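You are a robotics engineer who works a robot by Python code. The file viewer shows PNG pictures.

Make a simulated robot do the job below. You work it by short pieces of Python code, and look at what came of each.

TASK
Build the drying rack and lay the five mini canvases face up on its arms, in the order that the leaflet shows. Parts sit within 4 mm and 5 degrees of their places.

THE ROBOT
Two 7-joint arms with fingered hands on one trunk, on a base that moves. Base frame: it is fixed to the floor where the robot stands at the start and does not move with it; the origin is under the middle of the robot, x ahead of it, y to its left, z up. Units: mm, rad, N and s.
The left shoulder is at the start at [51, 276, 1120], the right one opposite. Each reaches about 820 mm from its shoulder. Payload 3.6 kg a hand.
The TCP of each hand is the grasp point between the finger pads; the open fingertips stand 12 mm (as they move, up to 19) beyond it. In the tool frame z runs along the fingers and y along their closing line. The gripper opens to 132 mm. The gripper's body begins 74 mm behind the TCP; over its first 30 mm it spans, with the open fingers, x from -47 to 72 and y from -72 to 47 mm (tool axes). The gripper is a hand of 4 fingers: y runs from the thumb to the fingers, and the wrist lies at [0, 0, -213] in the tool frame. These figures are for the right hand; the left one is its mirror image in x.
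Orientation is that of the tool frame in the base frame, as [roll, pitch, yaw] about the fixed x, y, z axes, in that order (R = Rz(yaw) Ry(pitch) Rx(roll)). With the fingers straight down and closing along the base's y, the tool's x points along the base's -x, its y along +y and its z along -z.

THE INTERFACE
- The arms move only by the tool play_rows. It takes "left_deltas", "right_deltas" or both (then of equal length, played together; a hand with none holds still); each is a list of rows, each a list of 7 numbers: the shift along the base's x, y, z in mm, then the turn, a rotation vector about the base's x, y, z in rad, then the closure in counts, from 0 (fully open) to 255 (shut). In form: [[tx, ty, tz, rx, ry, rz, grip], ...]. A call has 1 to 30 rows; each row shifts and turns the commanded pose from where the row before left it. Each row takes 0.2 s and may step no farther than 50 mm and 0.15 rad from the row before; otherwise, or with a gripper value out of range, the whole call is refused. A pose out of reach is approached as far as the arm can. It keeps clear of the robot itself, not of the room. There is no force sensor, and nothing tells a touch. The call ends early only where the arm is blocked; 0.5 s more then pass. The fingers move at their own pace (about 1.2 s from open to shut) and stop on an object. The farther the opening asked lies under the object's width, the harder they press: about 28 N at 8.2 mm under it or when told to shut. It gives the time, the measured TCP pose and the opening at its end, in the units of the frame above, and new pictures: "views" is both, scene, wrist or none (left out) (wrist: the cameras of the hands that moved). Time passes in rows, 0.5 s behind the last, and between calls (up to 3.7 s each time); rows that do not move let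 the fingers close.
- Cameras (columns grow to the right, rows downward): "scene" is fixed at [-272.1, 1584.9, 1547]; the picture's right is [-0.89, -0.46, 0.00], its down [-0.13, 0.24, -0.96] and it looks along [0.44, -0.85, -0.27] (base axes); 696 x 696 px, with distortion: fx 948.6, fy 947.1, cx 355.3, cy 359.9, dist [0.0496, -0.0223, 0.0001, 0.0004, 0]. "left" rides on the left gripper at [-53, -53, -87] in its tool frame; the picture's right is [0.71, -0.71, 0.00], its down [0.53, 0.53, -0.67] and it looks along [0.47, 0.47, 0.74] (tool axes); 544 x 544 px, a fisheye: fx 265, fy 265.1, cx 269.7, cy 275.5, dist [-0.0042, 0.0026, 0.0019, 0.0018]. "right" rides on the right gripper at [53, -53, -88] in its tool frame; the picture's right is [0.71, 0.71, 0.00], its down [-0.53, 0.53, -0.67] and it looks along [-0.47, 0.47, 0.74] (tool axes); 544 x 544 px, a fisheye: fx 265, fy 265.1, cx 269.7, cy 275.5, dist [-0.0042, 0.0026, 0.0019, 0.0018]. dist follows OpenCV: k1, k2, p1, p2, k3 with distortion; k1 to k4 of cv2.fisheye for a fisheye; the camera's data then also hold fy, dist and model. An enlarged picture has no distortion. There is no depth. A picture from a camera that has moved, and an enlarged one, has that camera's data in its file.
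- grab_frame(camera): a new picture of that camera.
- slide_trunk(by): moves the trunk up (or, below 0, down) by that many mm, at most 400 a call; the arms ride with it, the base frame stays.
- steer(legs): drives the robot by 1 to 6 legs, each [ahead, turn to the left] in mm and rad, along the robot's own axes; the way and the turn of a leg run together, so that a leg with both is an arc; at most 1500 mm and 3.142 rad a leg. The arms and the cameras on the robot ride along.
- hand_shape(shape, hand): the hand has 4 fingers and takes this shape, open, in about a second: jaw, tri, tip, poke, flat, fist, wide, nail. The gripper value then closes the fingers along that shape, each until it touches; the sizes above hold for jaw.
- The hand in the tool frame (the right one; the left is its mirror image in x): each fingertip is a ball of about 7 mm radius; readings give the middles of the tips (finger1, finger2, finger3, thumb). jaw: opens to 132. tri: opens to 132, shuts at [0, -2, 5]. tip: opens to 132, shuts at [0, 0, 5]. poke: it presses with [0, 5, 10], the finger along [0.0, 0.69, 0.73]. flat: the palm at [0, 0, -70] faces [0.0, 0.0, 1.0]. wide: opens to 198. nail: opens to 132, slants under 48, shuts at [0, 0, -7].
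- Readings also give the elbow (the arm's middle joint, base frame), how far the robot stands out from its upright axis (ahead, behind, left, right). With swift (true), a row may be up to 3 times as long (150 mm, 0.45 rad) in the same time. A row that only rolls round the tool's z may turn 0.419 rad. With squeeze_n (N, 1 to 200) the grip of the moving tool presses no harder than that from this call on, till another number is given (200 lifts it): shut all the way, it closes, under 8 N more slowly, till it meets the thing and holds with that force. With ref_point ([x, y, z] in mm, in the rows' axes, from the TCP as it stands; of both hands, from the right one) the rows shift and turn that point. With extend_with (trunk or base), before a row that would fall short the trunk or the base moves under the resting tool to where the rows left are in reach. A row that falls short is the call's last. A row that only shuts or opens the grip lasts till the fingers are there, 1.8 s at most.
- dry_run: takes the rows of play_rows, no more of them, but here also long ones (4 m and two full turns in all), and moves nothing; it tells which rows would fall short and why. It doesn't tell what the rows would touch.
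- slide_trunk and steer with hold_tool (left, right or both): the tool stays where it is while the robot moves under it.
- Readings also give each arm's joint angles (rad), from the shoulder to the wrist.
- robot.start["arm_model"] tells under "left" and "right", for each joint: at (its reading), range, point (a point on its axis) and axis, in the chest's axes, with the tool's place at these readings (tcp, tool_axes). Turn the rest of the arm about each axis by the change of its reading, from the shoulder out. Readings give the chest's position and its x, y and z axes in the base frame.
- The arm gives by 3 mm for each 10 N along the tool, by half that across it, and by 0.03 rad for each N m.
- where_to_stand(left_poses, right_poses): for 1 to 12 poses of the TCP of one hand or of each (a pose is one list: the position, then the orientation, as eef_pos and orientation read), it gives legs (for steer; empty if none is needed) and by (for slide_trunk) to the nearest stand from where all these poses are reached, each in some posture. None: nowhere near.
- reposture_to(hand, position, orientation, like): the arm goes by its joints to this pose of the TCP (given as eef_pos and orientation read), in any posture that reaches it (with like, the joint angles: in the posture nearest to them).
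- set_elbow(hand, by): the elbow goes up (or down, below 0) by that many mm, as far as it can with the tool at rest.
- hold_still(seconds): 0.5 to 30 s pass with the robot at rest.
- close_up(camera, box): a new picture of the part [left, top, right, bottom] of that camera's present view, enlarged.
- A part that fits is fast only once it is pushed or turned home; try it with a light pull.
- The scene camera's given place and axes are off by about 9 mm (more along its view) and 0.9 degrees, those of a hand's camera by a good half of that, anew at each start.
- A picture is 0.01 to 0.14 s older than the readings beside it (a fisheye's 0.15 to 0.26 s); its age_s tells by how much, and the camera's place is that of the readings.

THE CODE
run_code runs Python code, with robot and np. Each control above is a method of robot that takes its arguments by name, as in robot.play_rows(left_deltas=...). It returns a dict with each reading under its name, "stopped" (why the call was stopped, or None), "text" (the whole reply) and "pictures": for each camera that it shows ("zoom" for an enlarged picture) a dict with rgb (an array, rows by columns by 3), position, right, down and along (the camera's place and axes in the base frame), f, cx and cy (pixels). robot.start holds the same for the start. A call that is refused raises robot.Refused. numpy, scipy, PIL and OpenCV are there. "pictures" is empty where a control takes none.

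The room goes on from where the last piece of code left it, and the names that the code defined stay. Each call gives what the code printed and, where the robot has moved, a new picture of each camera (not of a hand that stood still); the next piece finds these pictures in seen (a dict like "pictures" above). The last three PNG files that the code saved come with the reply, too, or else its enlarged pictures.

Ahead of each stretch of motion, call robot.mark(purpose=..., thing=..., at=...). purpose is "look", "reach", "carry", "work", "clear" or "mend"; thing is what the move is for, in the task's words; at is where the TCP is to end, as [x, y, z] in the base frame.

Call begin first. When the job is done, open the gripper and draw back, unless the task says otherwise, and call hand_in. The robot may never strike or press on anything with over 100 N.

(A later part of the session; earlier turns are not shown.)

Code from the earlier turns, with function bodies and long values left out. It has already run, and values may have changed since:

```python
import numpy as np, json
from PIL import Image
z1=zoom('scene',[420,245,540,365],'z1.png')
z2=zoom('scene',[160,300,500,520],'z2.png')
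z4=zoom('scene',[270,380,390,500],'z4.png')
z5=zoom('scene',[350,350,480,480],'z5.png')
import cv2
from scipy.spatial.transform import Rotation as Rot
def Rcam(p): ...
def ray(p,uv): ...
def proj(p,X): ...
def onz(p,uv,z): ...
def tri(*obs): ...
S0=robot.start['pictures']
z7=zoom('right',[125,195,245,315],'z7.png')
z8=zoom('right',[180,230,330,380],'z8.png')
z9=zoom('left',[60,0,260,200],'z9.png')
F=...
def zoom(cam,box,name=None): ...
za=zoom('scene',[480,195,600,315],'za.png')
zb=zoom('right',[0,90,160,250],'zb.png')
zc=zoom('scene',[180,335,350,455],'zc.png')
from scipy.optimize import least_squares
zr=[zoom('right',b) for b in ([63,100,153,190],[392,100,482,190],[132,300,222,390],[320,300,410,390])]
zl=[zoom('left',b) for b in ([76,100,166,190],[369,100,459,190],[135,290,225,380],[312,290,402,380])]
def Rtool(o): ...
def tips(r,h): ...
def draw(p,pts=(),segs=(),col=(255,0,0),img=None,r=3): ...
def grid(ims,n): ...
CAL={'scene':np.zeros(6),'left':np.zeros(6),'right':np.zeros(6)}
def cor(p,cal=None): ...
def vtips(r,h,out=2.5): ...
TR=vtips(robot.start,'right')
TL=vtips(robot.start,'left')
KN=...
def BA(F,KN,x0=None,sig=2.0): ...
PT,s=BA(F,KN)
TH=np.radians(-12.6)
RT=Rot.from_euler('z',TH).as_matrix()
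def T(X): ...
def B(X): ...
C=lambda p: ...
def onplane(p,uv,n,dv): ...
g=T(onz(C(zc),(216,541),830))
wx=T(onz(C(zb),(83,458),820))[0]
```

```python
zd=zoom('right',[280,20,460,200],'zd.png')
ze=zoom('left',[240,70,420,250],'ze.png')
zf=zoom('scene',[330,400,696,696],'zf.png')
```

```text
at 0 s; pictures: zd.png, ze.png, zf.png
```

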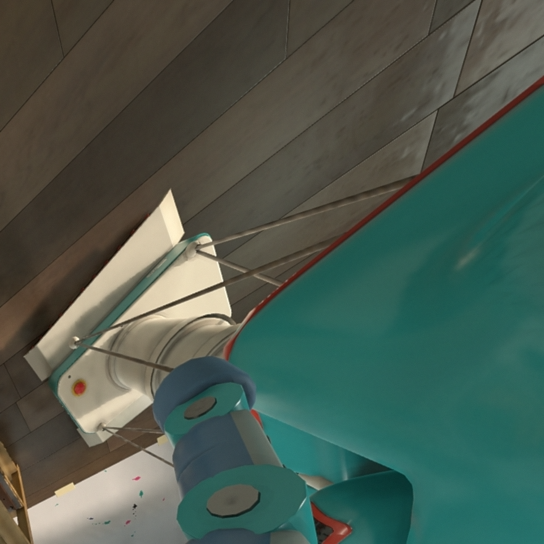

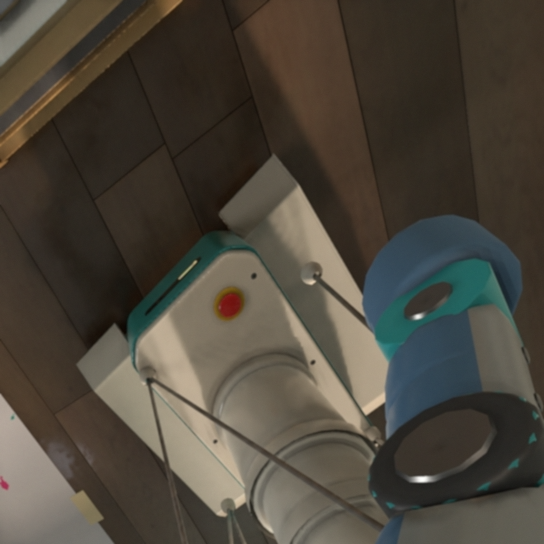

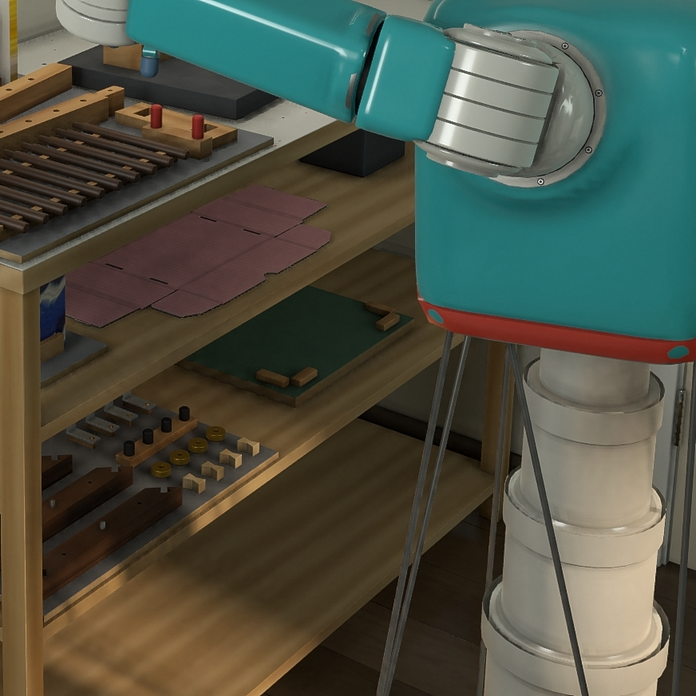

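```python
print(tri((C(ze),(276,153)),(C(zd),(24,356))),tri((C(ze),(230,303)),(C(zd),(79,387))),tri((C(ze),(205,236)),(C(zd),(51,385))))
print(onz(C(ze),(276,153),20),onz(C(ze),(78,365),20),onz(C(ze),(205,236),250),onz(C(ze),(130,320),250))
AM=robot.start['arm_model']
def fk(h,q,full=False):
    m=AM[h]; R=np.eye(3); t=np.zeros(3); pts=[]; axs=[]
    for i in range(7):
        a=np.array(m['axis'][i]); a/=np.linalg.norm(a); p=np.array(m['point'][i])
        pts.append(R@p+t); axs.append(R@a)
        Ri=Rot.from_rotvec(a*(q[i]-m['at'][i])).as_matrix()
        t=t+R@(p-Ri@p); R=R@Ri
    P=R@np.array(m['tcp'])+t; Rt=R@np.array(m['tool_axes']).T
    return (P,Rt,np.array(pts),np.array(axs)) if full else (P,Rt)
r=robot.start
for h in ('left','right'):
    P,Rt,pts,axs=fk(h,r[h+'_joint angles'],True); Rc=np.array(r['chest axes']).T
    print(h,Rc@P+r['chest position'],r[h+'_eef_pos'],Rc@pts[3]+r['chest position'],r[h+'_elbow'])
    print(Rc@Rt)
    print(pts@Rc.T+r['chest position'])
def pose(Pt,Rt):
    return list(B(Pt))+list(Rot.from_matrix(RT@Rt).as_euler('xyz'))
Rdown=np.diag([-1.,1,-1])
def Rz(d): return Rot.from_euler('z',d,degrees=True).as_matrix()
def Ry(d): return Rot.from_euler('y',d,degrees=True).as_matrix()
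def Rx(d): return Rot.from_euler('x',d,degrees=True).as_matrix()
res=robot.where_to_stand(right_poses=[pose([724,-20,843],Rz(-45)@Rdown),pose([812,-40,843],Rz(-45)@Rdown),pose([800,-380,1050],Ry(-90)@Rz(-45)@Rdown),pose([570,196,846],Rz(-45)@Rdown),pose([880,173,900],Ry(-90)@Rz(-45)@Rdown)])
print(res['text'])
```

```text
(array([ 245.66, -223.56,   88.25]), [0.97, 0.97]) (array([172.19, -53.07, 232.92]), [0.75, 0.75]) (array([230.86, -82.42,  68.86]), [1.41, 1.41])
[ 230.08 -234.74   20.  ] [227.85 234.03  20.  ] [272.72 -76.62 250.  ] [267.55  70.75 250.  ]
left [ 418.17    6.78 1042.74] [418.8, 7.0, 1040.3] [ 357.27  280.87 1185.35] [356.7, 282.2, 1185.4]
[[-1. -0.  0.]
 [-0.  1.  0.]
 [-0.  0. -1.]]
[[  30.05  215.   1097.95]
 [  50.88  275.9  1119.94]
 [ 142.15  285.95 1137.64]
 [ 357.27  280.87 1185.35]
 [ 395.88  196.21 1211.38]
 [ 417.85    6.74 1255.59]
 [ 417.89    6.75 1200.63]]
right [ 309.67 -322.48 1155.38] [311.1, -323.2, 1155.0] [ 177.88 -539.65 1229.43] [180.9, -542.2, 1231.1]
[[-1.  0.  0.]
 [ 0.  1. -0.]
 [-0. -0. -1.]]
[[  30.05 -214.1  1097.95]
 [  50.99 -275.6  1118.23]
 [  83.58 -358.81 1146.03]
 [ 177.88 -539.65 1229.43]
 [ 231.82 -481.66 1284.81]
 [ 309.42 -322.38 1368.25]
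 [ 309.49 -322.38 1313.28]]
legs: [[150.0, 0.0], [0.0, 0.524]]
by: 0.0
at 0 s; pictures: scene
```

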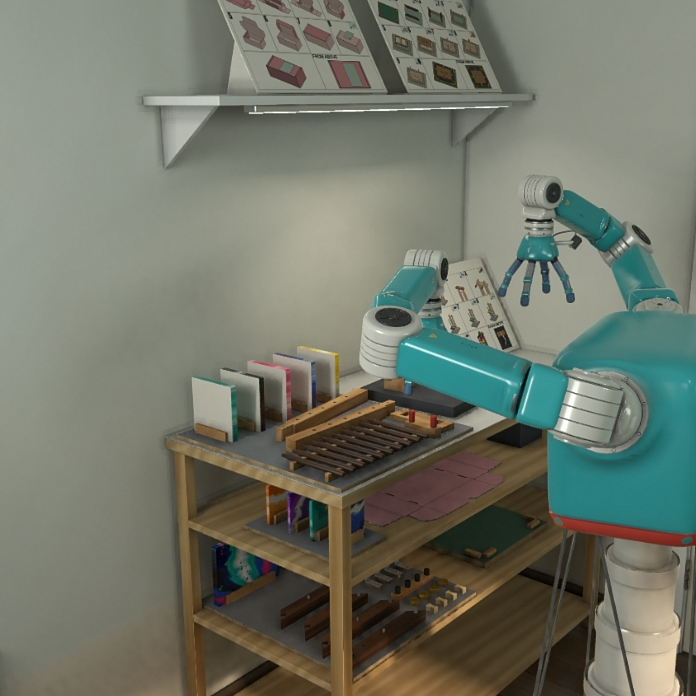

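```python
from scipy.spatial.transform import Slerp
LAST=dict(robot.start); GRIP={'left':0,'right':0}
LOG=[]
def upd(r):
    for k,v in r.items():
        if k not in ('pictures','text'): LAST[k]=v
    return r
def cur(h):  # measured pose, table frame
    return T(LAST[h+'_eef_pos']), RT.T@Rtool(LAST[h+'_orientation'])
def mkpath(P0,R0,wps,g0,vmax=42,wmax=0.13,blend=60,acc=14,vend=None):
    """wps: list of (pos,R,grip|None) in table frame; returns dense rows (base frame)"""
    Ps=[np.array(P0,float)]; Rs=[R0]; Gs=[g0]
    for w in wps:
        Ps.append(np.array(w[0],float)); Rs.append(w[1] if w[1] is not None else Rs[-1]); Gs.append(w[2] if len(w)>2 and w[2] is not None else Gs[-1])
    k=vmax/wmax
    L=[max(np.hypot(np.linalg.norm(Ps[i+1]-Ps[i]),0),k*Rot.from_matrix(Rs[i+1]@Rs[i].T).magnitude(),1e-3) for i in range(len(wps))]
    S=np.r_[0,np.cumsum(L)]; sl=Slerp(S,Rot.from_matrix(np.array(Rs))); Ps=np.array(Ps)
    bl=blend if hasattr(blend,'__len__') else [blend]*len(wps)
    def lin(s):
        s=min(max(s,0),S[-1]); return np.array([np.interp(s,S,Ps[:,j]) for j in range(3)]), sl(s)
    def at(s):
        for i in range(1,len(S)-1):
            b=min(bl[i-1],L[i-1]*.5,L[i]*.5)
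            if b>0 and abs(s-S[i])<b:
                t=(s-S[i]+b)/(2*b); (pa,ra),(pb,rb),(pc,rc)=lin(S[i]-b),lin(S[i]),lin(S[i]+b)
                va=(ra*rb.inv()).as_rotvec(); vc=(rc*rb.inv()).as_rotvec()
                return (1-t)**2*pa+2*t*(1-t)*pb+t*t*pc, Rot.from_rotvec((1-t)**2*va+t*t*vc)*rb
        return lin(s)
    n=1
    while True:
        v=np.array([min(vmax,acc*(i+.7),(vend or acc)*(n-i-.3)) for i in range(n)])
        if v.sum()>=S[-1]: break
        n+=1
    ss=np.cumsum(v)*S[-1]/v.sum(); rows=[]; pp,rp=at(0); traj=[]
    for s in ss:
        p,r=at(s); g=np.interp(s,S,Gs)
        rows.append([*map(float,B(p-pp)),*map(float,RT@(r*rp.inv()).as_rotvec()),int(round(g))]); pp,rp=p,r; traj.append((p,r.as_matrix()))
    return rows,traj
def show(r,h):
    P,R=cur(h)
    print(h,'t',r.get('clock'),'stopped',r.get('stopped'),'P',P,'z',R[:,2].round(3),'w',LAST[h+'_gripper_width'],'q',np.array(LAST[h+'_joint angles']),'elb',T(LAST[h+'_elbow']).round())
def play(h,rows,views=None,**kw):
    for i in range(0,len(rows),30):
        a={h+'_deltas':rows[i:i+30]}; a.update(kw)
        if views and i+30>=len(rows): a['views']=views
        r=upd(robot.play_rows(**a)); GRIP[h]=rows[min(i+29,len(rows)-1)][6]
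        if r['stopped']: print('STOPPED',r['text']); break
    show(r,h); return r
def dry(h,rows):
    r=robot.dry_run(**{h+'_deltas':rows[:30]}); print(len(rows),'rows;',r['text'])
rows,tj=mkpath(*cur('left'),[([300,380,980],RT.T@Rz(50)@Rdown),(T([190,400,560]),RT.T@Rz(70)@Rdown)],0,blend=200)
print(np.array(rows)); dry('left',rows)
```

```text
[[ -1.31   9.06  -1.83   0.    -0.     0.03   0.  ]
 [ -3.18  22.01  -4.45   0.    -0.     0.06   0.  ]
 [ -5.05  34.95  -7.06   0.    -0.     0.1    0.  ]
 [ -5.61  38.84  -7.85   0.    -0.     0.11   0.  ]
 [ -5.61  38.84  -7.85   0.    -0.     0.11   0.  ]
 [ -6.1   37.36  -9.19   0.    -0.     0.11   0.  ]
 [ -7.42  33.4  -12.8    0.    -0.     0.1    0.  ]
 [ -8.75  29.4  -16.44   0.    -0.     0.09   0.  ]
 [-10.09  25.39 -20.09   0.    -0.     0.08   0.  ]
 [-11.42  21.39 -23.73   0.    -0.     0.07   0.  ]
 [-12.75  17.38 -27.37   0.    -0.     0.06   0.  ]
 [-14.08  13.38 -31.02   0.    -0.     0.04   0.  ]
 [-15.39   9.44 -34.61   0.    -0.     0.03   0.  ]
 [-15.85   8.07 -35.85   0.     0.     0.03   0.  ]
 [-15.85   8.07 -35.85   0.     0.     0.03   0.  ]
 [-15.85   8.07 -35.85   0.     0.     0.03   0.  ]
 [-15.85   8.07 -35.85   0.     0.     0.03   0.  ]
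 [-15.85   8.07 -35.85   0.     0.     0.03   0.  ]
 [-15.85   8.07 -35.85   0.     0.     0.03   0.  ]
 [-14.26   7.27 -32.26   0.     0.     0.03   0.  ]
 [ -8.98   4.58 -20.31   0.     0.     0.02   0.  ]
 [ -3.7    1.88  -8.36   0.     0.     0.01   0.  ]]
22 rows; every row is in reach
left fingertips at the last pose, as now bent (base frame): [[214.0, 468.0, 558.0], [121.0, 424.0, 557.0], [164.0, 331.0, 557.0], [258.0, 374.0, 557.0]]
at 0 s; pictures: scene
```

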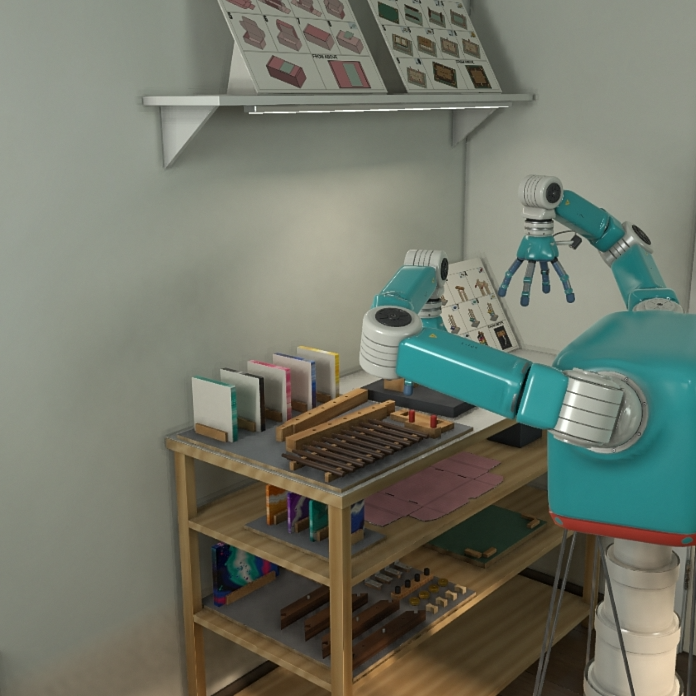

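```python
robot.mark(purpose='clear',thing='left arm out of the work area, off the leaflet',at=[190,400,560])
r=play('left',rows)
print(r['text'])
l1=zoom('scene',[395,250,525,380],'l1.png')
```

```text
left t 5.4 stopped None P [ 96.49 431.54 562.4 ] z [-0.  0. -1.] w 132.0 q [ 0.39  1.29 -1.48  2.   -2.56  0.8   0.88] elb [-19. 581. 995.]
clock: 5.4
left_eef_pos: [188.3, 400.1, 562.4]
left_orientation: [3.141, 0.004, -1.92]
left_gripper_width: 132.0
left_shape: jaw
left_fingertips: [[-72.7, -1.1, 4.7], [-0.5, 73.1, 5.0], [72.9, 0.8, 5.3], [0.2, -73.8, 5.7]]
left_joint angles: [0.386, 1.293, -1.477, 2.004, -2.557, 0.799, 0.878]
left_elbow: [107.7, 570.9, 994.8]
right_eef_pos: [310.8, -323.5, 1154.6]
right_orientation: [3.142, -0.002, 3.141]
right_gripper_width: 131.8
right_shape: jaw
right_fingertips: [[72.0, 0.8, 5.0], [0.4, 72.3, 5.3], [-71.8, -0.3, 4.8], [0.0, -73.0, 4.4]]
right_joint angles: [1.682, 1.529, -0.799, 2.046, -0.911, 2.014, 2.688]
right_elbow: [177.9, -540.6, 1228.0]
left joints allow a turn about the tool's z of: [4.538, -3.491]
trunk travel left (down, up): [-375.0, 301.0]
robot x, y, heading: [-0.6, 0.7, 0.0]
stands out: [391.0, 253.0, 639.0, 607.0]
chest position: [11.6, 0.0, 1097.1]
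chest axes: [[0.9987, -0.0001, -0.0503], [0.0001, 1.0, 0.0], [0.0503, 0.0, 0.9987]]
at 5 s; pictures: scene, left, l1.png
```

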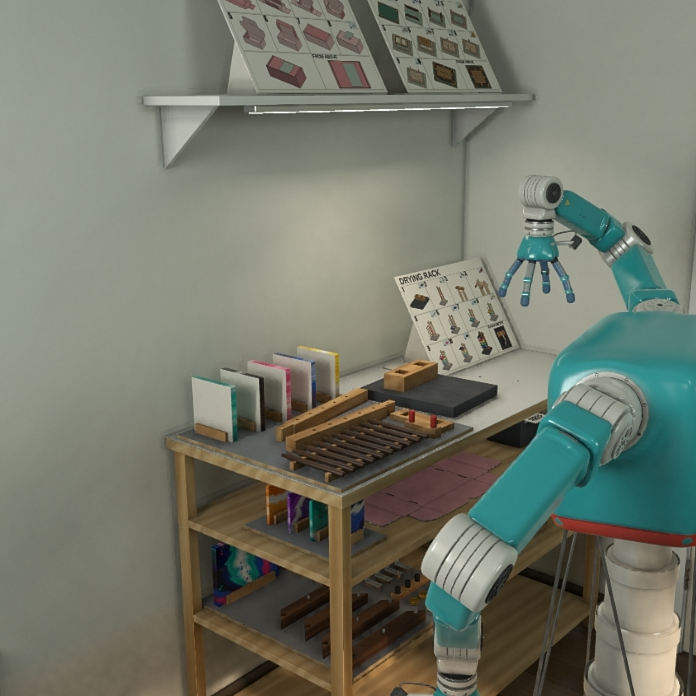

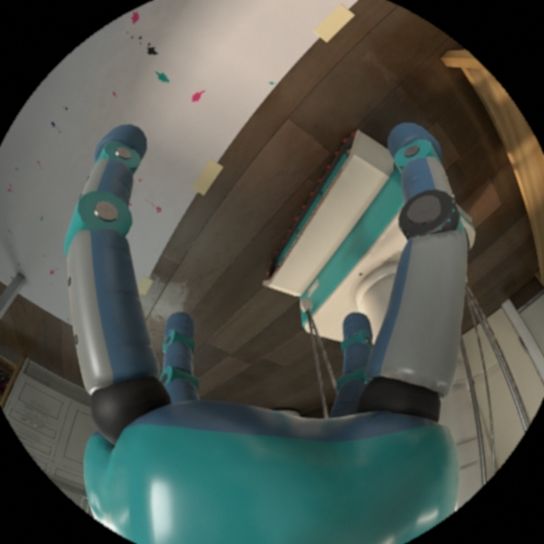

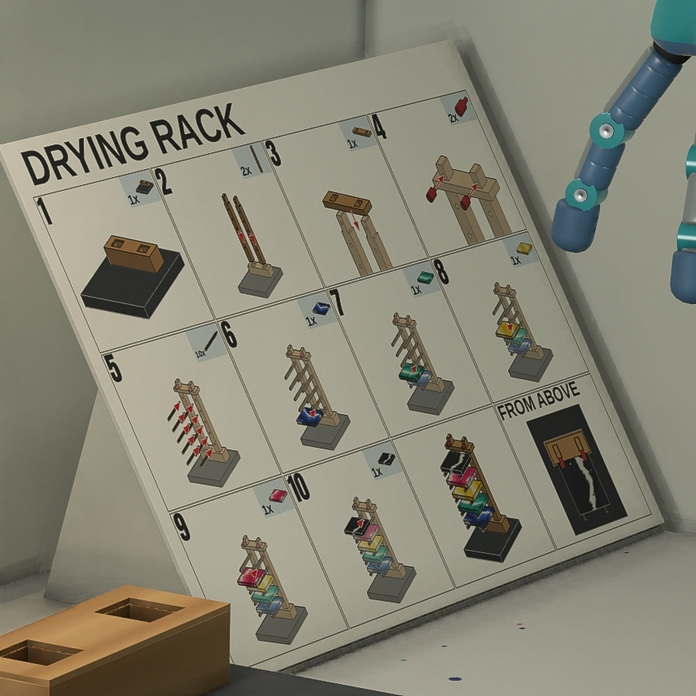

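```python
l2=zoom('scene',[408,262,524,378])
def l1to(p,uv):
    o,d=ray(l1,uv); return proj(p,o+d*1000)[0]
src=np.array([l1to(l2,q) for q in [(36,196),(468,89),(657,510),(243,668)]],np.float32)
print(src)
W,H=1600,1200
Hm=cv2.getPerspectiveTransform(src,np.float32([[0,0],[W,0],[W,H],[0,H]]))
im=cv2.warpPerspective(l2['rgb'],Hm,(W,H),flags=cv2.INTER_CUBIC)
Image.fromarray(im).save('leaf.png')
Image.fromarray(im[780:1200,780:1600]).resize((1640,840),Image.BICUBIC).save('leaf2.png')
zs=zoom('scene',[365,335,501,471],'zs.png')
zs2=zoom('scene',[352,330,468,446])
```

```text
[[-37.39 147.59]
 [446.7   27.69]
 [658.48 499.45]
 [194.57 676.5 ]]
at 5 s; pictures: leaf.png, leaf2.png, zs.png
```

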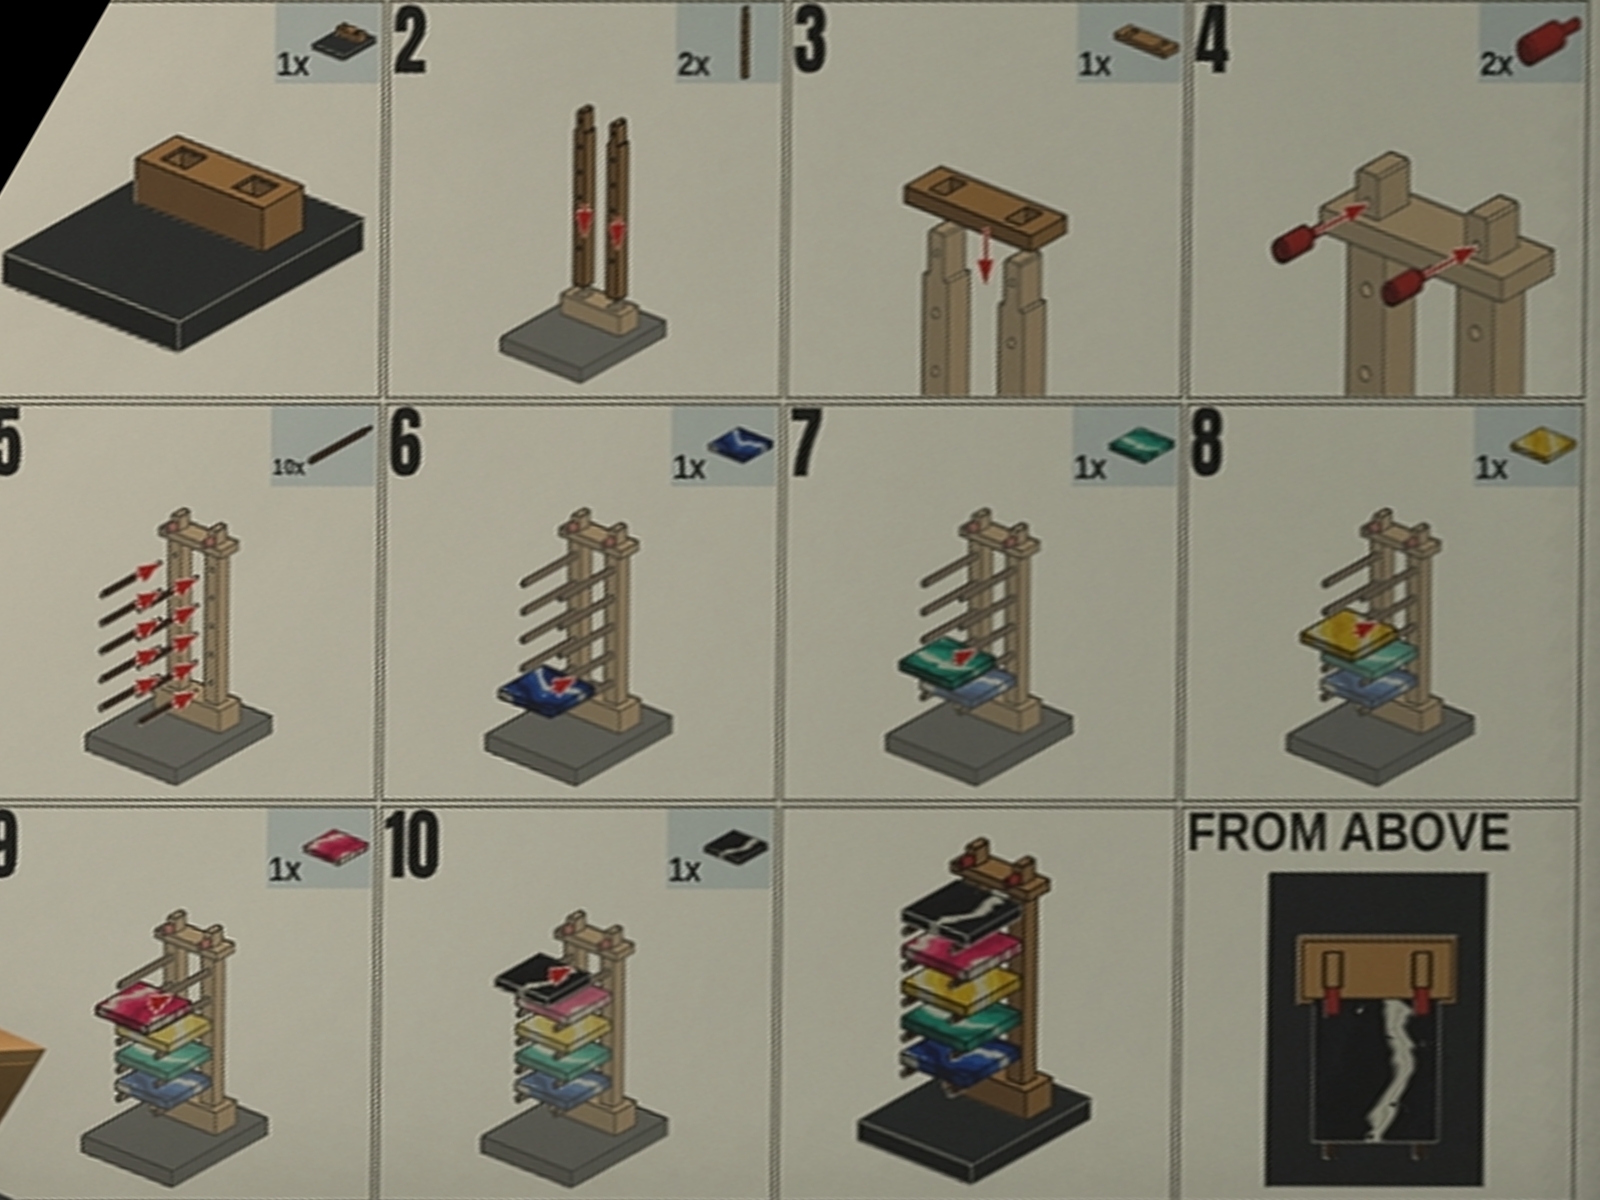

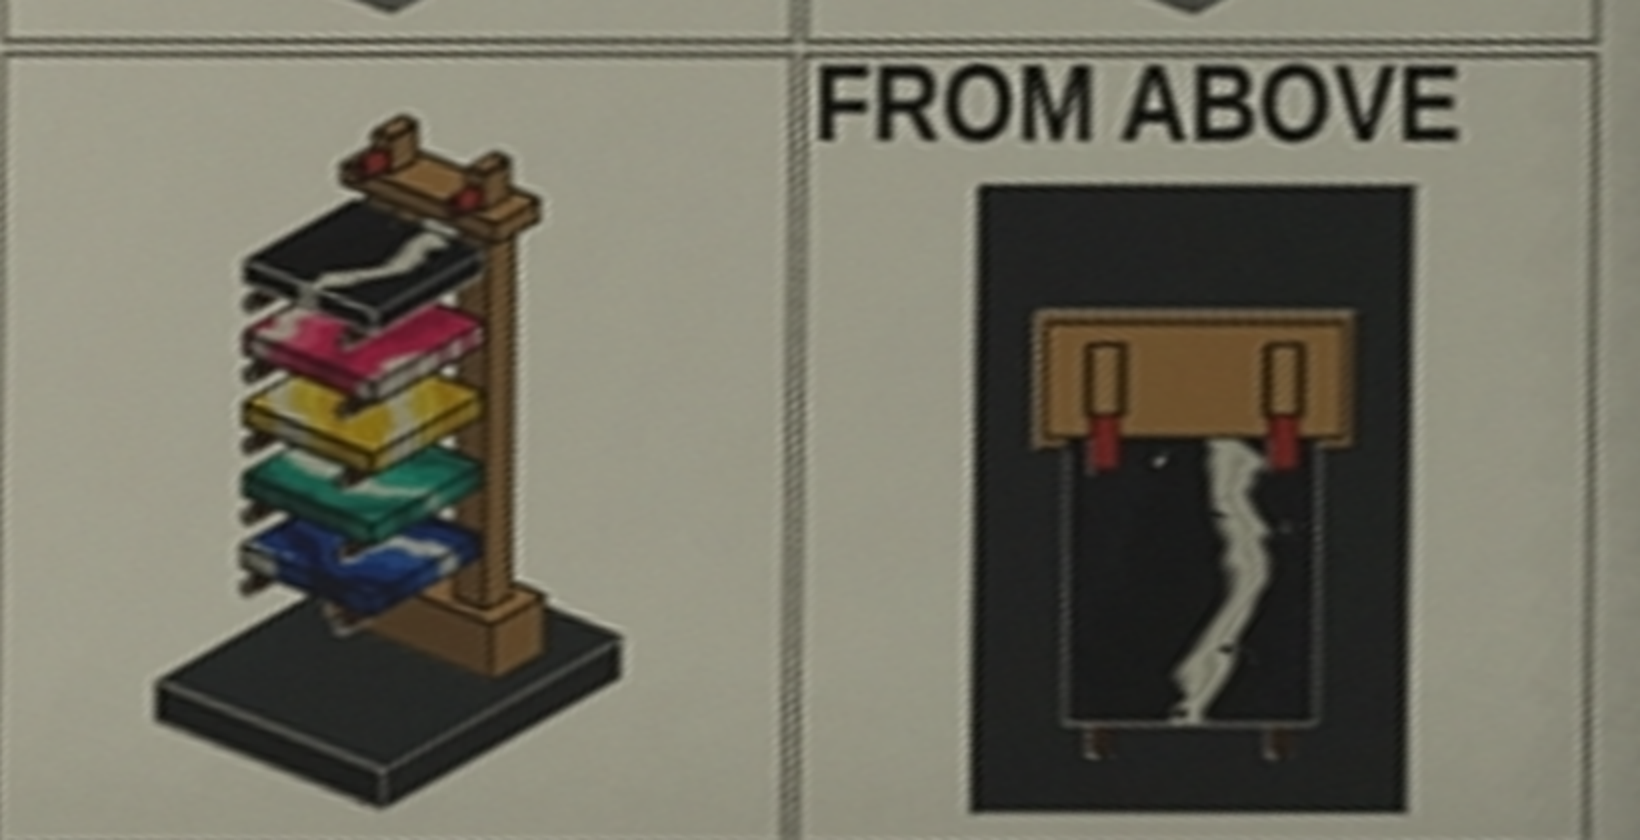

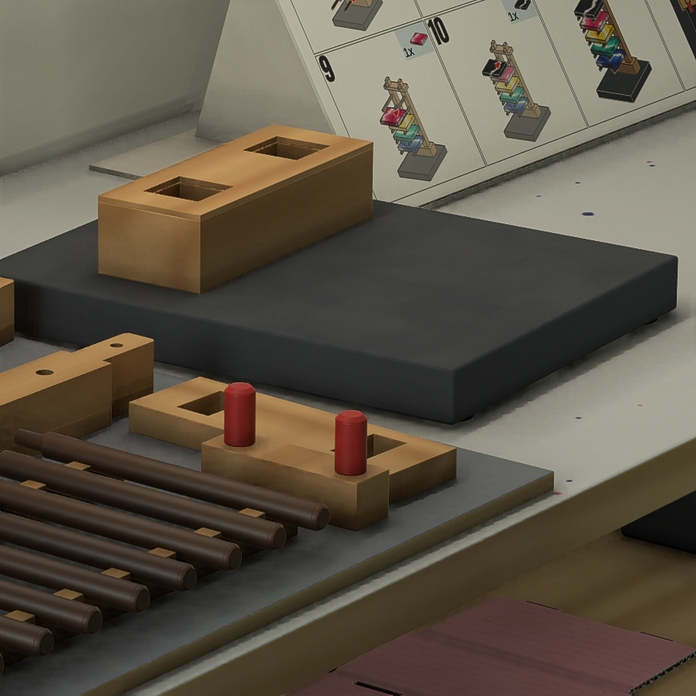

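```python
zg=zoom('right',[0,160,90,250],'zg.png')
zh=zoom('scene',[378,350,446,418],'zh.png')
zi=zoom('right',[90,255,210,375],'zi.png')
```

```text
at 5 s; pictures: zg.png, zh.png, zi.png
```

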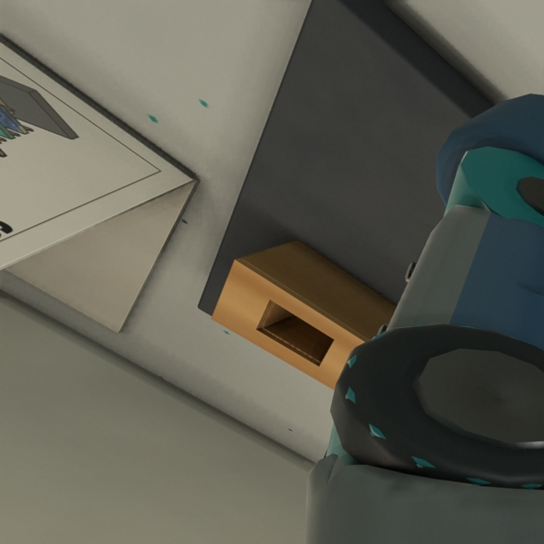

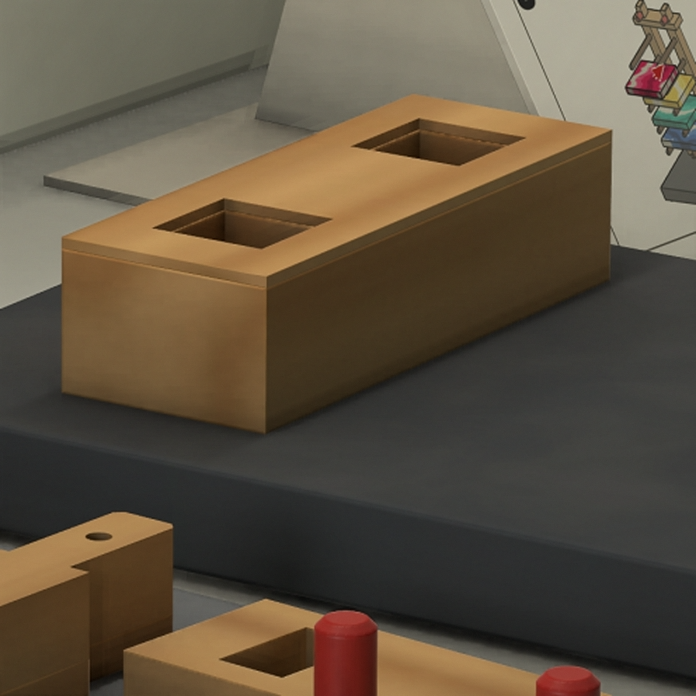

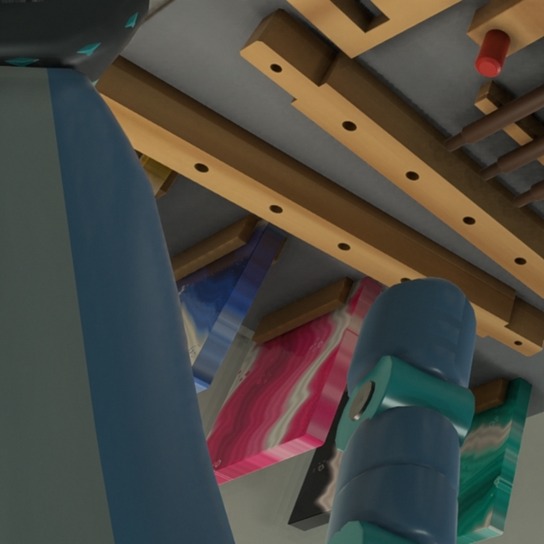

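```python
F.update({
'blk FR top':[(zh,(612,130)),(zg,(235,260))],
'blk BR top':[(zh,(413,94)),(zg,(212,316))],
'blk FR bot':[(zh,(610,277)),(zg,(297,240))],
'sR FR':[(zh,(525,137)),(zg,(271,299))],
'sR BR':[(zh,(419,118)),(zg,(256,329))],
'sR BL':[(zh,(352,146)),(zg,(319,367))],
'sR FL':[(zh,(460,165)),(zg,(334,339))],
'leaf BL':[(l1,(238,678)),(zg,(197,179))],
'stand c':[(zh,(257,120)),(zg,(121,332))],
'base FR':[(zs,(677,256)),(zr[0],(17,77))],
'green near top':[(zc,(227,311)),(zi,(489,527))],
'green near bot':[(zc,(236,535)),(zi,(519,378))],
'pink near top':[(zc,(452,241)),(zi,(309,433))],
'black far top':[(zc,(184,236)),(zi,(289,523))],
'post2 h4':[(z4,(233,195)),(zr[2],(286,143))],
})
del F['leaf BL'], F['post2 h4']
PT,s=BA(F,KN)
for n in PT: print(n,T(PT[n]),[ (proj(cor(p),PT[n])[0]-uv).round(1) for p,uv in F[n]])
zt=np.mean([PT[n][2] for n in ['sR FR','sR BR','sR BL','sR FL']])
print([T(onz(C(zh),uv,zt)) for uv in [(62,238),(267,276),(153,228),(225,199),(333,218),(262,248)]])
zp=858.6
print('post1',[T(onz(C(z4),uv,zp)) for uv in [(92,333),(149,351),(676,148),(632,138)]],[T(onz(C(z7),uv,zp)) for uv in [(51,299),(72,287),(111,357),(152,336)]])
print('post2',[T(onz(C(z4),uv,zp)) for uv in [(34,277),(72,287),(145,258),(82,243),(566,56),(514,46)]])
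print('post1 bottom z',T(onplane(C(z4),(92,409),RT[:,1],T(onz(C(z4),(92,333),zp))[1])))
print('cap',[T(onz(C(z7),uv,843)) for uv in [(354,84),(426,178),(183,307),(101,233),(297,145),(331,127),(377,181),(344,200),(148,231),(177,214),(226,261),(196,278)]])
```

```text
scene [ -7.28  -1.33 -11.24] [ 0.63 -0.32  0.21]
left [1.03 1.9  1.81] [-0.34  0.01  0.15]
right [-0.98 -1.92 14.63] [-0.25 -0.1  -0.2 ]
cost 24.770241948107 206
pegA top [ 609.   -131.76  875.92] [array([0.9, 0.9]), array([-0.6,  1.3])]
pegB top [ 548.91 -131.77  876.  ] [array([1. , 0.8]), array([-0.6,  1.2])]
post1 pinhole [ 722.1  -186.28  858.69] [array([-0.1, -0.1]), array([ 0.1, -0.1])]
post1 h5 [ 722.9  -134.04  858.58] [array([0.1, 0.1]), array([-0.1,  0.1])]
post1 h4 [723.84 -84.13 858.04] [array([-0.1, -0.1]), array([ 0.1, -0.2])]
post1 h3 [724.05 -33.73 858.35] [array([-0., -0.]), array([-0. , -0.2]), array([0.1, 0.1])]
post1 h2 [724.99  16.76 858.14] [array([-0.1, -0.2]), array([ 0.2, -0.3])]
post1 h1 [725.34  67.16 857.96] [array([0., 0.]), array([-0. ,  0.1])]
post2 pinhole [795.12  92.17 857.99] [array([-0.1, -0.1]), array([ 0.1, -0.2])]
post2 h1 [ 827.96 -158.23  859.02] [array([0.1, 0.2]), array([-0.1,  0.3])]
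post2 h2 [ 821.86 -108.94  858.55] [array([0., 0.]), array([-0.,  0.])]
post2 h3 [815.22 -58.72 858.5 ] [array([-0.1, -0.2]), array([ 0.1, -0.3])]
arm0 butt [529.32 195.73 845.67] [array([-1. , -0.7]), array([-0.9, -0.8]), array([0.5, 0.4])]
arm0 tip [696.48 196.9  845.46] [array([0.3, 0.4]), array([-0.4,  0.9])]
arm9 butt [529.19 -83.83 846.8 ] [array([0.1, 0.1]), array([-0.1,  0.1])]
arm9 tip [697.53 -83.72 845.85] [array([0.5, 0.7]), array([-0.5,  1.2])]
cap c1 [ 543.17 -204.9   842.44] [array([1.3, 0.8]), array([-0.7,  1.3])]
cap c2 [ 692.24 -212.46  843.32] [array([-0.1, -0.1]), array([ 0.1, -0.1])]
cap c3 [ 695.25 -162.16  842.3 ] [array([-0.4, -0.5]), array([ 0.3, -0.7])]
arm1 butt [529.03 164.69 845.97] [array([1.2, 0.2]), array([ 0.1, -1.1]), array([-1.1,  0. ])]
arm2 butt [529.23 134.05 846.22] [array([ 0.1, -0.2]), array([ 0.7, -1.2]), array([-0.4, -0.1])]
arm3 butt [529.65 103.17 846.53] [array([-1.3, -0.5]), array([ 0.6, -0.7]), array([2.5, 0. ])]
arm4 butt [529.25  72.08 846.98] [array([-0.9, -0.2]), array([ 1.1, -0.3]), array([ 1.7, -0.4])]
blk FR top [ 768.96 -455.28  891.11] [array([-0.2, -0.2]), array([ 0.3, -0.5])]
blk BR top [ 828.72 -451.06  890.99] [array([0.4, 0.6]), array([-0.8,  2.4])]
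blk FR bot [ 768.84 -455.45  852.04] [array([-0.1, -0.2]), array([ 0.2, -0.5])]
sR FR [ 781.54 -435.17  891.23] [array([0.3, 0.3]), array([-0.4,  1. ])]
sR BR [ 813.67 -433.24  891.11] [array([0.1, 0.1]), array([-0.1,  0.2])]
sR BL [ 810.79 -400.87  891.22] [array([-0.1, -0.2]), array([ 0.2, -0.5])]
sR FL [ 778.84 -403.61  891.25] [array([0., 0.]), array([-0. ,  0.1])]
stand c [ 917.41 -500.44  858.43] [array([-0.5, -0.8]), array([  1., -25.])]
base FR [ 611.77 -495.78  851.06] [array([-0.5, -0.2]), array([ 0.2, -0.3])]
green near top [865.29 165.22 954.68] [array([-0.2, -0.5]), array([ 0.2, -0.6])]
green near bot [866.47 164.26 828.28] [array([-0.4, -0.7]), array([ 0.5, -1.3])]
pink near top [863.5   -4.52 955.31] [array([0.5, 1.3]), array([-0.5,  1.3])]
black far top [991.7   81.08 954.51] [array([0.1, 0.4]), array([-0.2,  0.5])]
[array([ 815.01, -288.53,  891.2 ]), array([ 755.97, -294.05,  891.2 ]), array([ 803.24, -309.65,  891.2 ]), array([ 805.52, -341.53,  891.2 ]), array([ 774.4 , -344.83,  891.2 ]), array([ 771.73, -312.6 ,  891.2 ])]
post1 [array([738.94, 141.95, 858.6 ]), array([709.42, 142.46, 858.6 ]), array([ 709.71, -166.68,  858.6 ]), array([ 731.79, -165.58,  858.6 ])] [array([ 729.32, -204.18,  858.6 ]), array([ 714.94, -203.51,  858.6 ]), array([ 735.65, -165.29,  858.6 ]), array([ 707.56, -163.69,  858.6 ])]
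post2 [array([799.43, 111.47, 858.6 ]), array([780.31, 110.41, 858.6 ]), array([782.11,  68.84, 858.6 ]), array([813.11,  71.6 , 858.6 ]), array([ 825.29, -236.32,  858.6 ]), array([ 851.98, -233.39,  858.6 ])]
post1 bottom z [739.95 141.95 828.56]
cap [array([ 542.22, -205.34,  843.  ]), array([ 546.31, -155.07,  843.  ]), array([ 695.08, -162.22,  843.  ]), array([ 692.62, -212.36,  843.  ]), array([ 582.68, -197.32,  843.  ]), array([ 564.17, -195.87,  843.  ]), array([ 565.69, -165.44,  843.  ]), array([ 584.99, -165.89,  843.  ]), array([ 673.3 , -201.54,  843.  ]), array([ 654.58, -200.77,  843.  ]), array([ 655.87, -170.46,  843.  ]), array([ 675.74, -171.09,  843.  ])]
at 5 s; pictures: none, as the robot has not moved
```

```python
SC=C(seen['scene']|{'cam':'scene'})
print([onplane(SC,uv,[0,1,0],200) for uv in [(548,400),(552,520),(560,355),(696,540)]],[onplane(SC,uv,[0,1,0],-170) for uv in [(600,315),(660,310)]])
def chestT(st):  # st=(x,y,heading deg,dz) table frame
    R=Rz(st[2])@np.array(robot.start['chest axes']).T
    return np.array([st[0],st[1],st[3]])+Rz(st[2])@np.array([11.6,0,1097.3]),R
def ik(h,st,P,R,q0,it=60):
    c,Rc=chestT(st); Pc=Rc.T@(np.array(P)-c); Rt=Rc.T@R
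    lo,hi=np.array(AM[h]['range']).T; q=np.array(q0,float)
    for _ in range(it):
        p,r,pts,axs=fk(h,q,True)
        e=np.r_[(Pc-p)/200,Rot.from_matrix(Rt@r.T).as_rotvec()]
        if np.linalg.norm(e)<1e-4: break
        J=np.r_[np.cross(axs,p-pts).T/200,axs.T]
        w=np.ones(7); 
        dq=J.T@np.linalg.solve(J@J.T+1e-3*np.eye(6),e)
        lim=((q<=lo+.051)&(dq<0))|((q>=hi-.051)&(dq>0))
        if lim.any():
            J[:,lim]=0; dq=J.T@np.linalg.solve(J@J.T+1e-3*np.eye(6),e)
        q=np.clip(q+dq*min(1,.4/max(abs(dq).max(),1e-9)),lo+.05,hi-.05)
    return q,np.linalg.norm(e),pts@Rc.T+c
def boxsegs(c,R,h):
    s=[]; V={k:np.array(c)+R@(np.array(k)*h) for k in [(a,b,d) for a in(-1,1) for b in(-1,1) for d in(-1,1)]}
    for k in V:
        for j in range(3):
            if k[j]==-1: k2=list(k); k2[j]=1; s.append((V[k],V[tuple(k2)]))
    return s
def Bs(segs): return [(B(a),B(b)) for a,b in segs]
RK=Rz(4.7); RO=np.array([792.4,-372.7,851.])
def rack(v): return RO+RK@np.array(v,float)
rs=[]
for sgn in(-1,1):
    rs+=boxsegs(rack([0,45*sgn,173]),RK,np.array([15,15,173]))
    for k in range(5): rs.append((rack([-15,45*sgn,75+50*k]),rack([-167,45*sgn,75+50*k])))
ims=[]
for st in [(0,0,12.6,0),(185,41,12.6,0),(185,41,12.6,-100),(200,-80,5,0)]:
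    im=draw(SC,segs=Bs(rs),col=(255,255,0))
    Rh=Rz(st[2]); o=np.array([st[0],st[1],st[3]])
    draw(SC,segs=Bs(boxsegs(o+Rh@[0,0,1075],Rh,np.array([135,195,150]))+boxsegs(o+Rh@[45,280,1120],Rh,np.array([60,60,60]))),img=im)
    ims.append(im.crop((250,150,696,596)))
grid(ims,2).save('a.png')
```

```text
[array([ 125.14,  200.  , 1096.29]), array([109.01, 200.  , 895.32]), array([ 109.99,  200.  , 1171.25]), array([-109.75,  200.  ,  909.91])] [array([ 138.87, -170.  , 1157.5 ]), array([  31.35, -170.  , 1177.42])]
at 5 s; pictures: a.png
```

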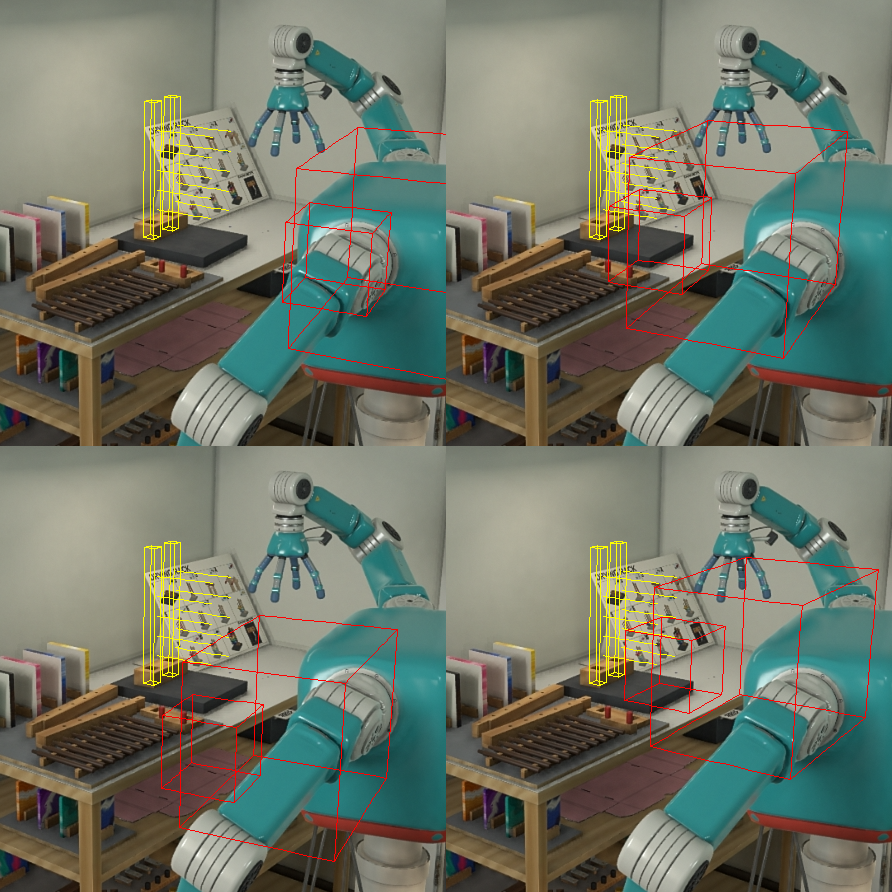

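```python
# a few more still pictures from the first stand, for calibration
R_A=[zoom('right',b) for b in ([120,195,210,285],[170,225,260,315],[215,255,305,345],[100,255,190,345],[150,270,240,360],[0,50,90,140],[60,20,150,110])]
S_A=[zoom('scene',b) for b in ([270,380,386,496],[340,380,456,496],[380,345,496,461],[185,335,301,451],[240,335,356,451])]
robot.mark(purpose='reach',thing='first post of the drying rack',at=list(map(float,B([813,-38,848]))))
r=upd(robot.steer(legs=[[170,0]])); print(r['text'])
```

```text
clock: 7.3
left_eef_pos: [359.2, 398.5, 562.4]
left_orientation: [3.141, 0.004, -1.92]
left_gripper_width: 132.0
left_shape: jaw
left_fingertips: [[-72.7, -1.1, 4.7], [-0.5, 73.1, 5.0], [72.9, 0.8, 5.3], [0.2, -73.8, 5.7]]
left_joint angles: [0.387, 1.295, -1.477, 2.004, -2.555, 0.799, 0.876]
left_elbow: [279.8, 567.7, 997.0]
right_eef_pos: [480.3, -322.5, 1154.6]
right_orientation: [3.142, -0.001, 3.141]
right_gripper_width: 131.8
right_shape: jaw
right_fingertips: [[72.0, 0.8, 5.0], [0.4, 72.3, 5.3], [-71.8, -0.3, 4.8], [0.0, -73.0, 4.4]]
right_joint angles: [1.682, 1.529, -0.799, 2.046, -0.911, 2.014, 2.688]
right_elbow: [349.2, -539.7, 1229.1]
trunk travel left (down, up): [-374.0, 302.0]
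robot x, y, heading: [174.9, 1.0, 0.001]
stands out: [390.0, 259.0, 639.0, 607.0]
chest position: [180.6, -0.2, 1096.3]
chest axes: [[0.9988, 0.0, -0.0498], [0.0, 1.0, 0.0], [0.0498, 0.0, 0.9988]]
at 7 s; pictures: scene, right, left, 047_zoom.png, 048_zoom.png, 049_zoom.png
```

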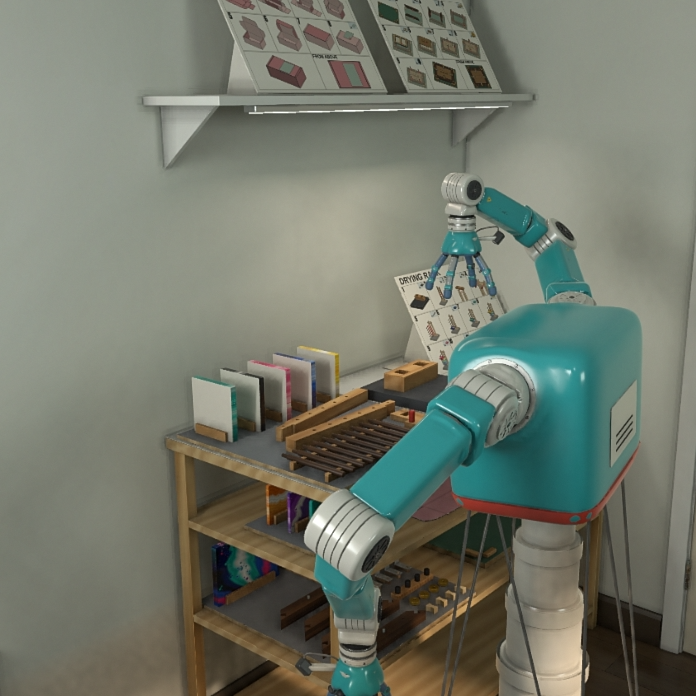

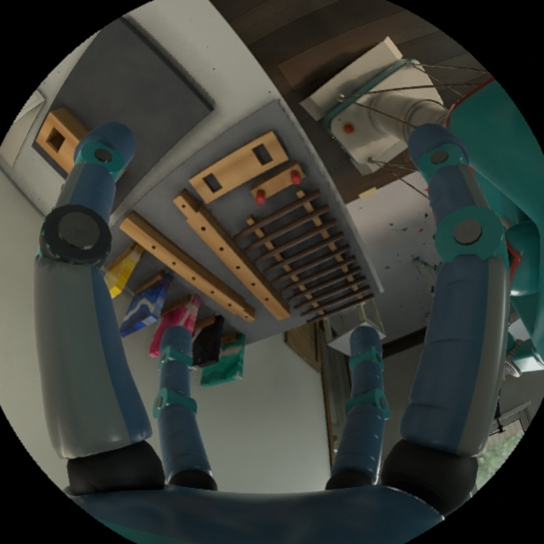

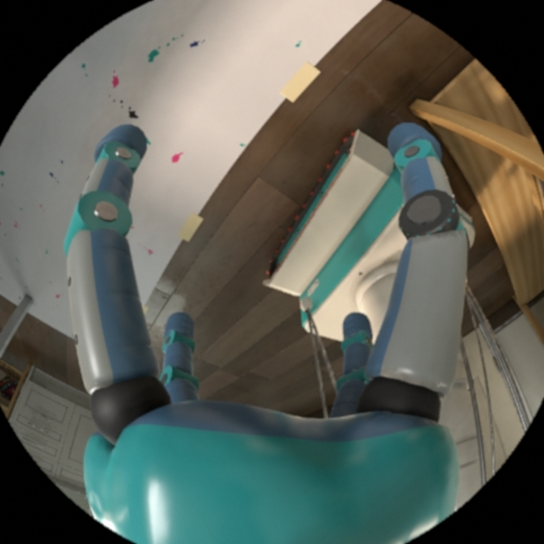

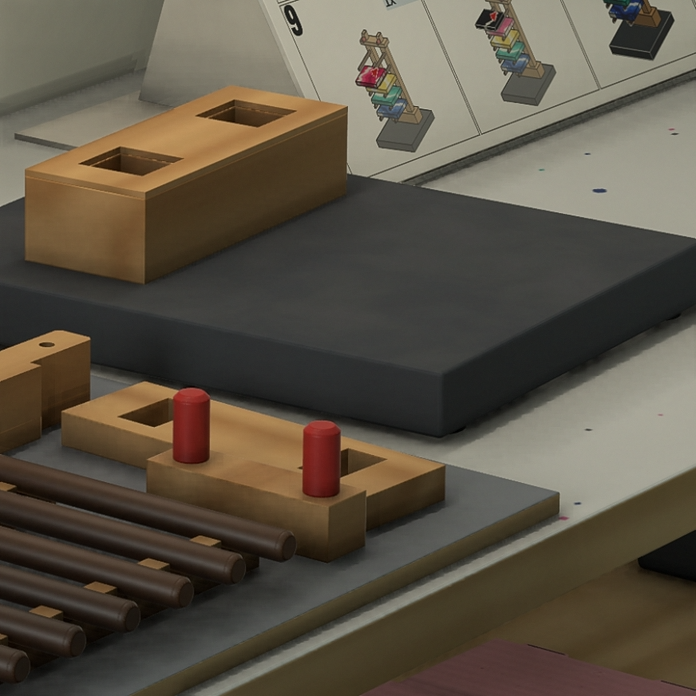

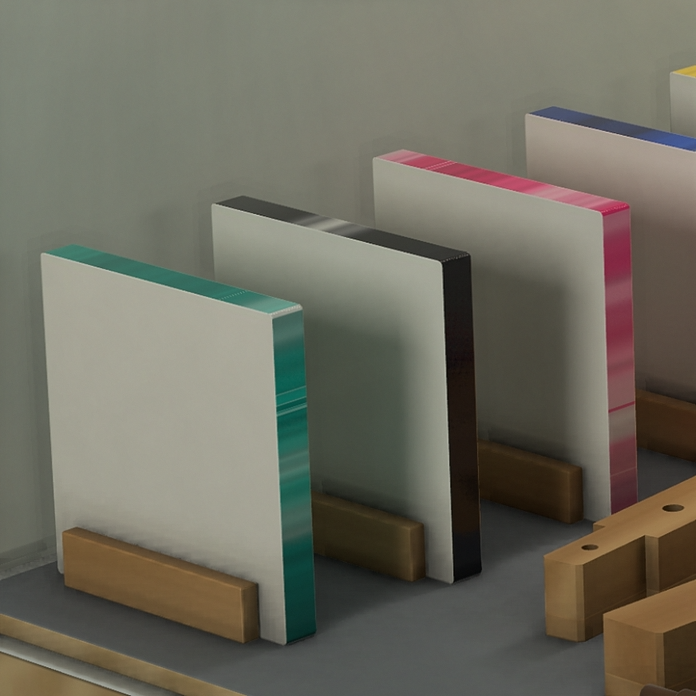

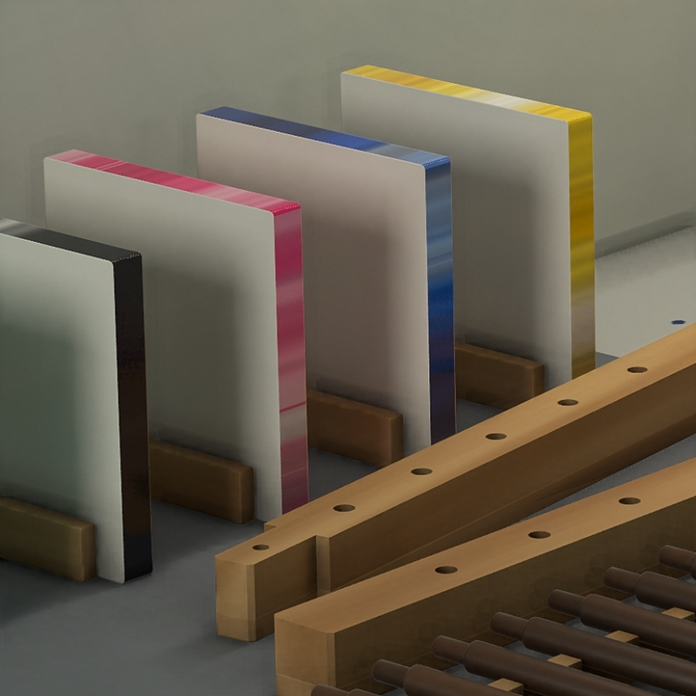

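```python
def frame(cam):
    r=robot.grab_frame(camera=cam); p=r['pictures'][cam]; p['cam']=cam; return p
def zat(fr,Xt,half=None):
    """zoom of the present view around table point Xt"""
    cam=fr['cam']; N=696 if cam=='scene' else 544
    half=half or (58 if cam=='scene' else 45)
    u,v=proj(cor(fr),B(Xt))[0]
    u=min(max(u,half),N-half); v=min(max(v,half),N-half)
    p=zoom(cam,[u-half,v-half,u+half,v+half])
    if cam!='scene': p['tool']=cur(cam)
    return p
def im_(p): return Image.fromarray(p['rgb'])
fr=frame('right')
R_B=[zat(fr,X,h) for X,h in [([620,-170,845],65),([760,-150,858],55),([760,40,858],55),([795,-400,891],50),([640,-20,846],55),([580,130,846],50)]]
grid([im_(p) for p in R_B[:4]],2).save('a.png')
grid([im_(p) for p in R_B[4:]],2).save('b.png')
zs3=zoom('scene',[410,200,526,316]); im_(zs3).save('c.png')
print(proj(C(zs3),vtips(LAST,'right')))
```

```text
[[495.43 557.36]
 [225.56 576.92]
 [116.32 522.01]
 [377.11 503.34]]
at 7 s; pictures: a.png, b.png, c.png
```

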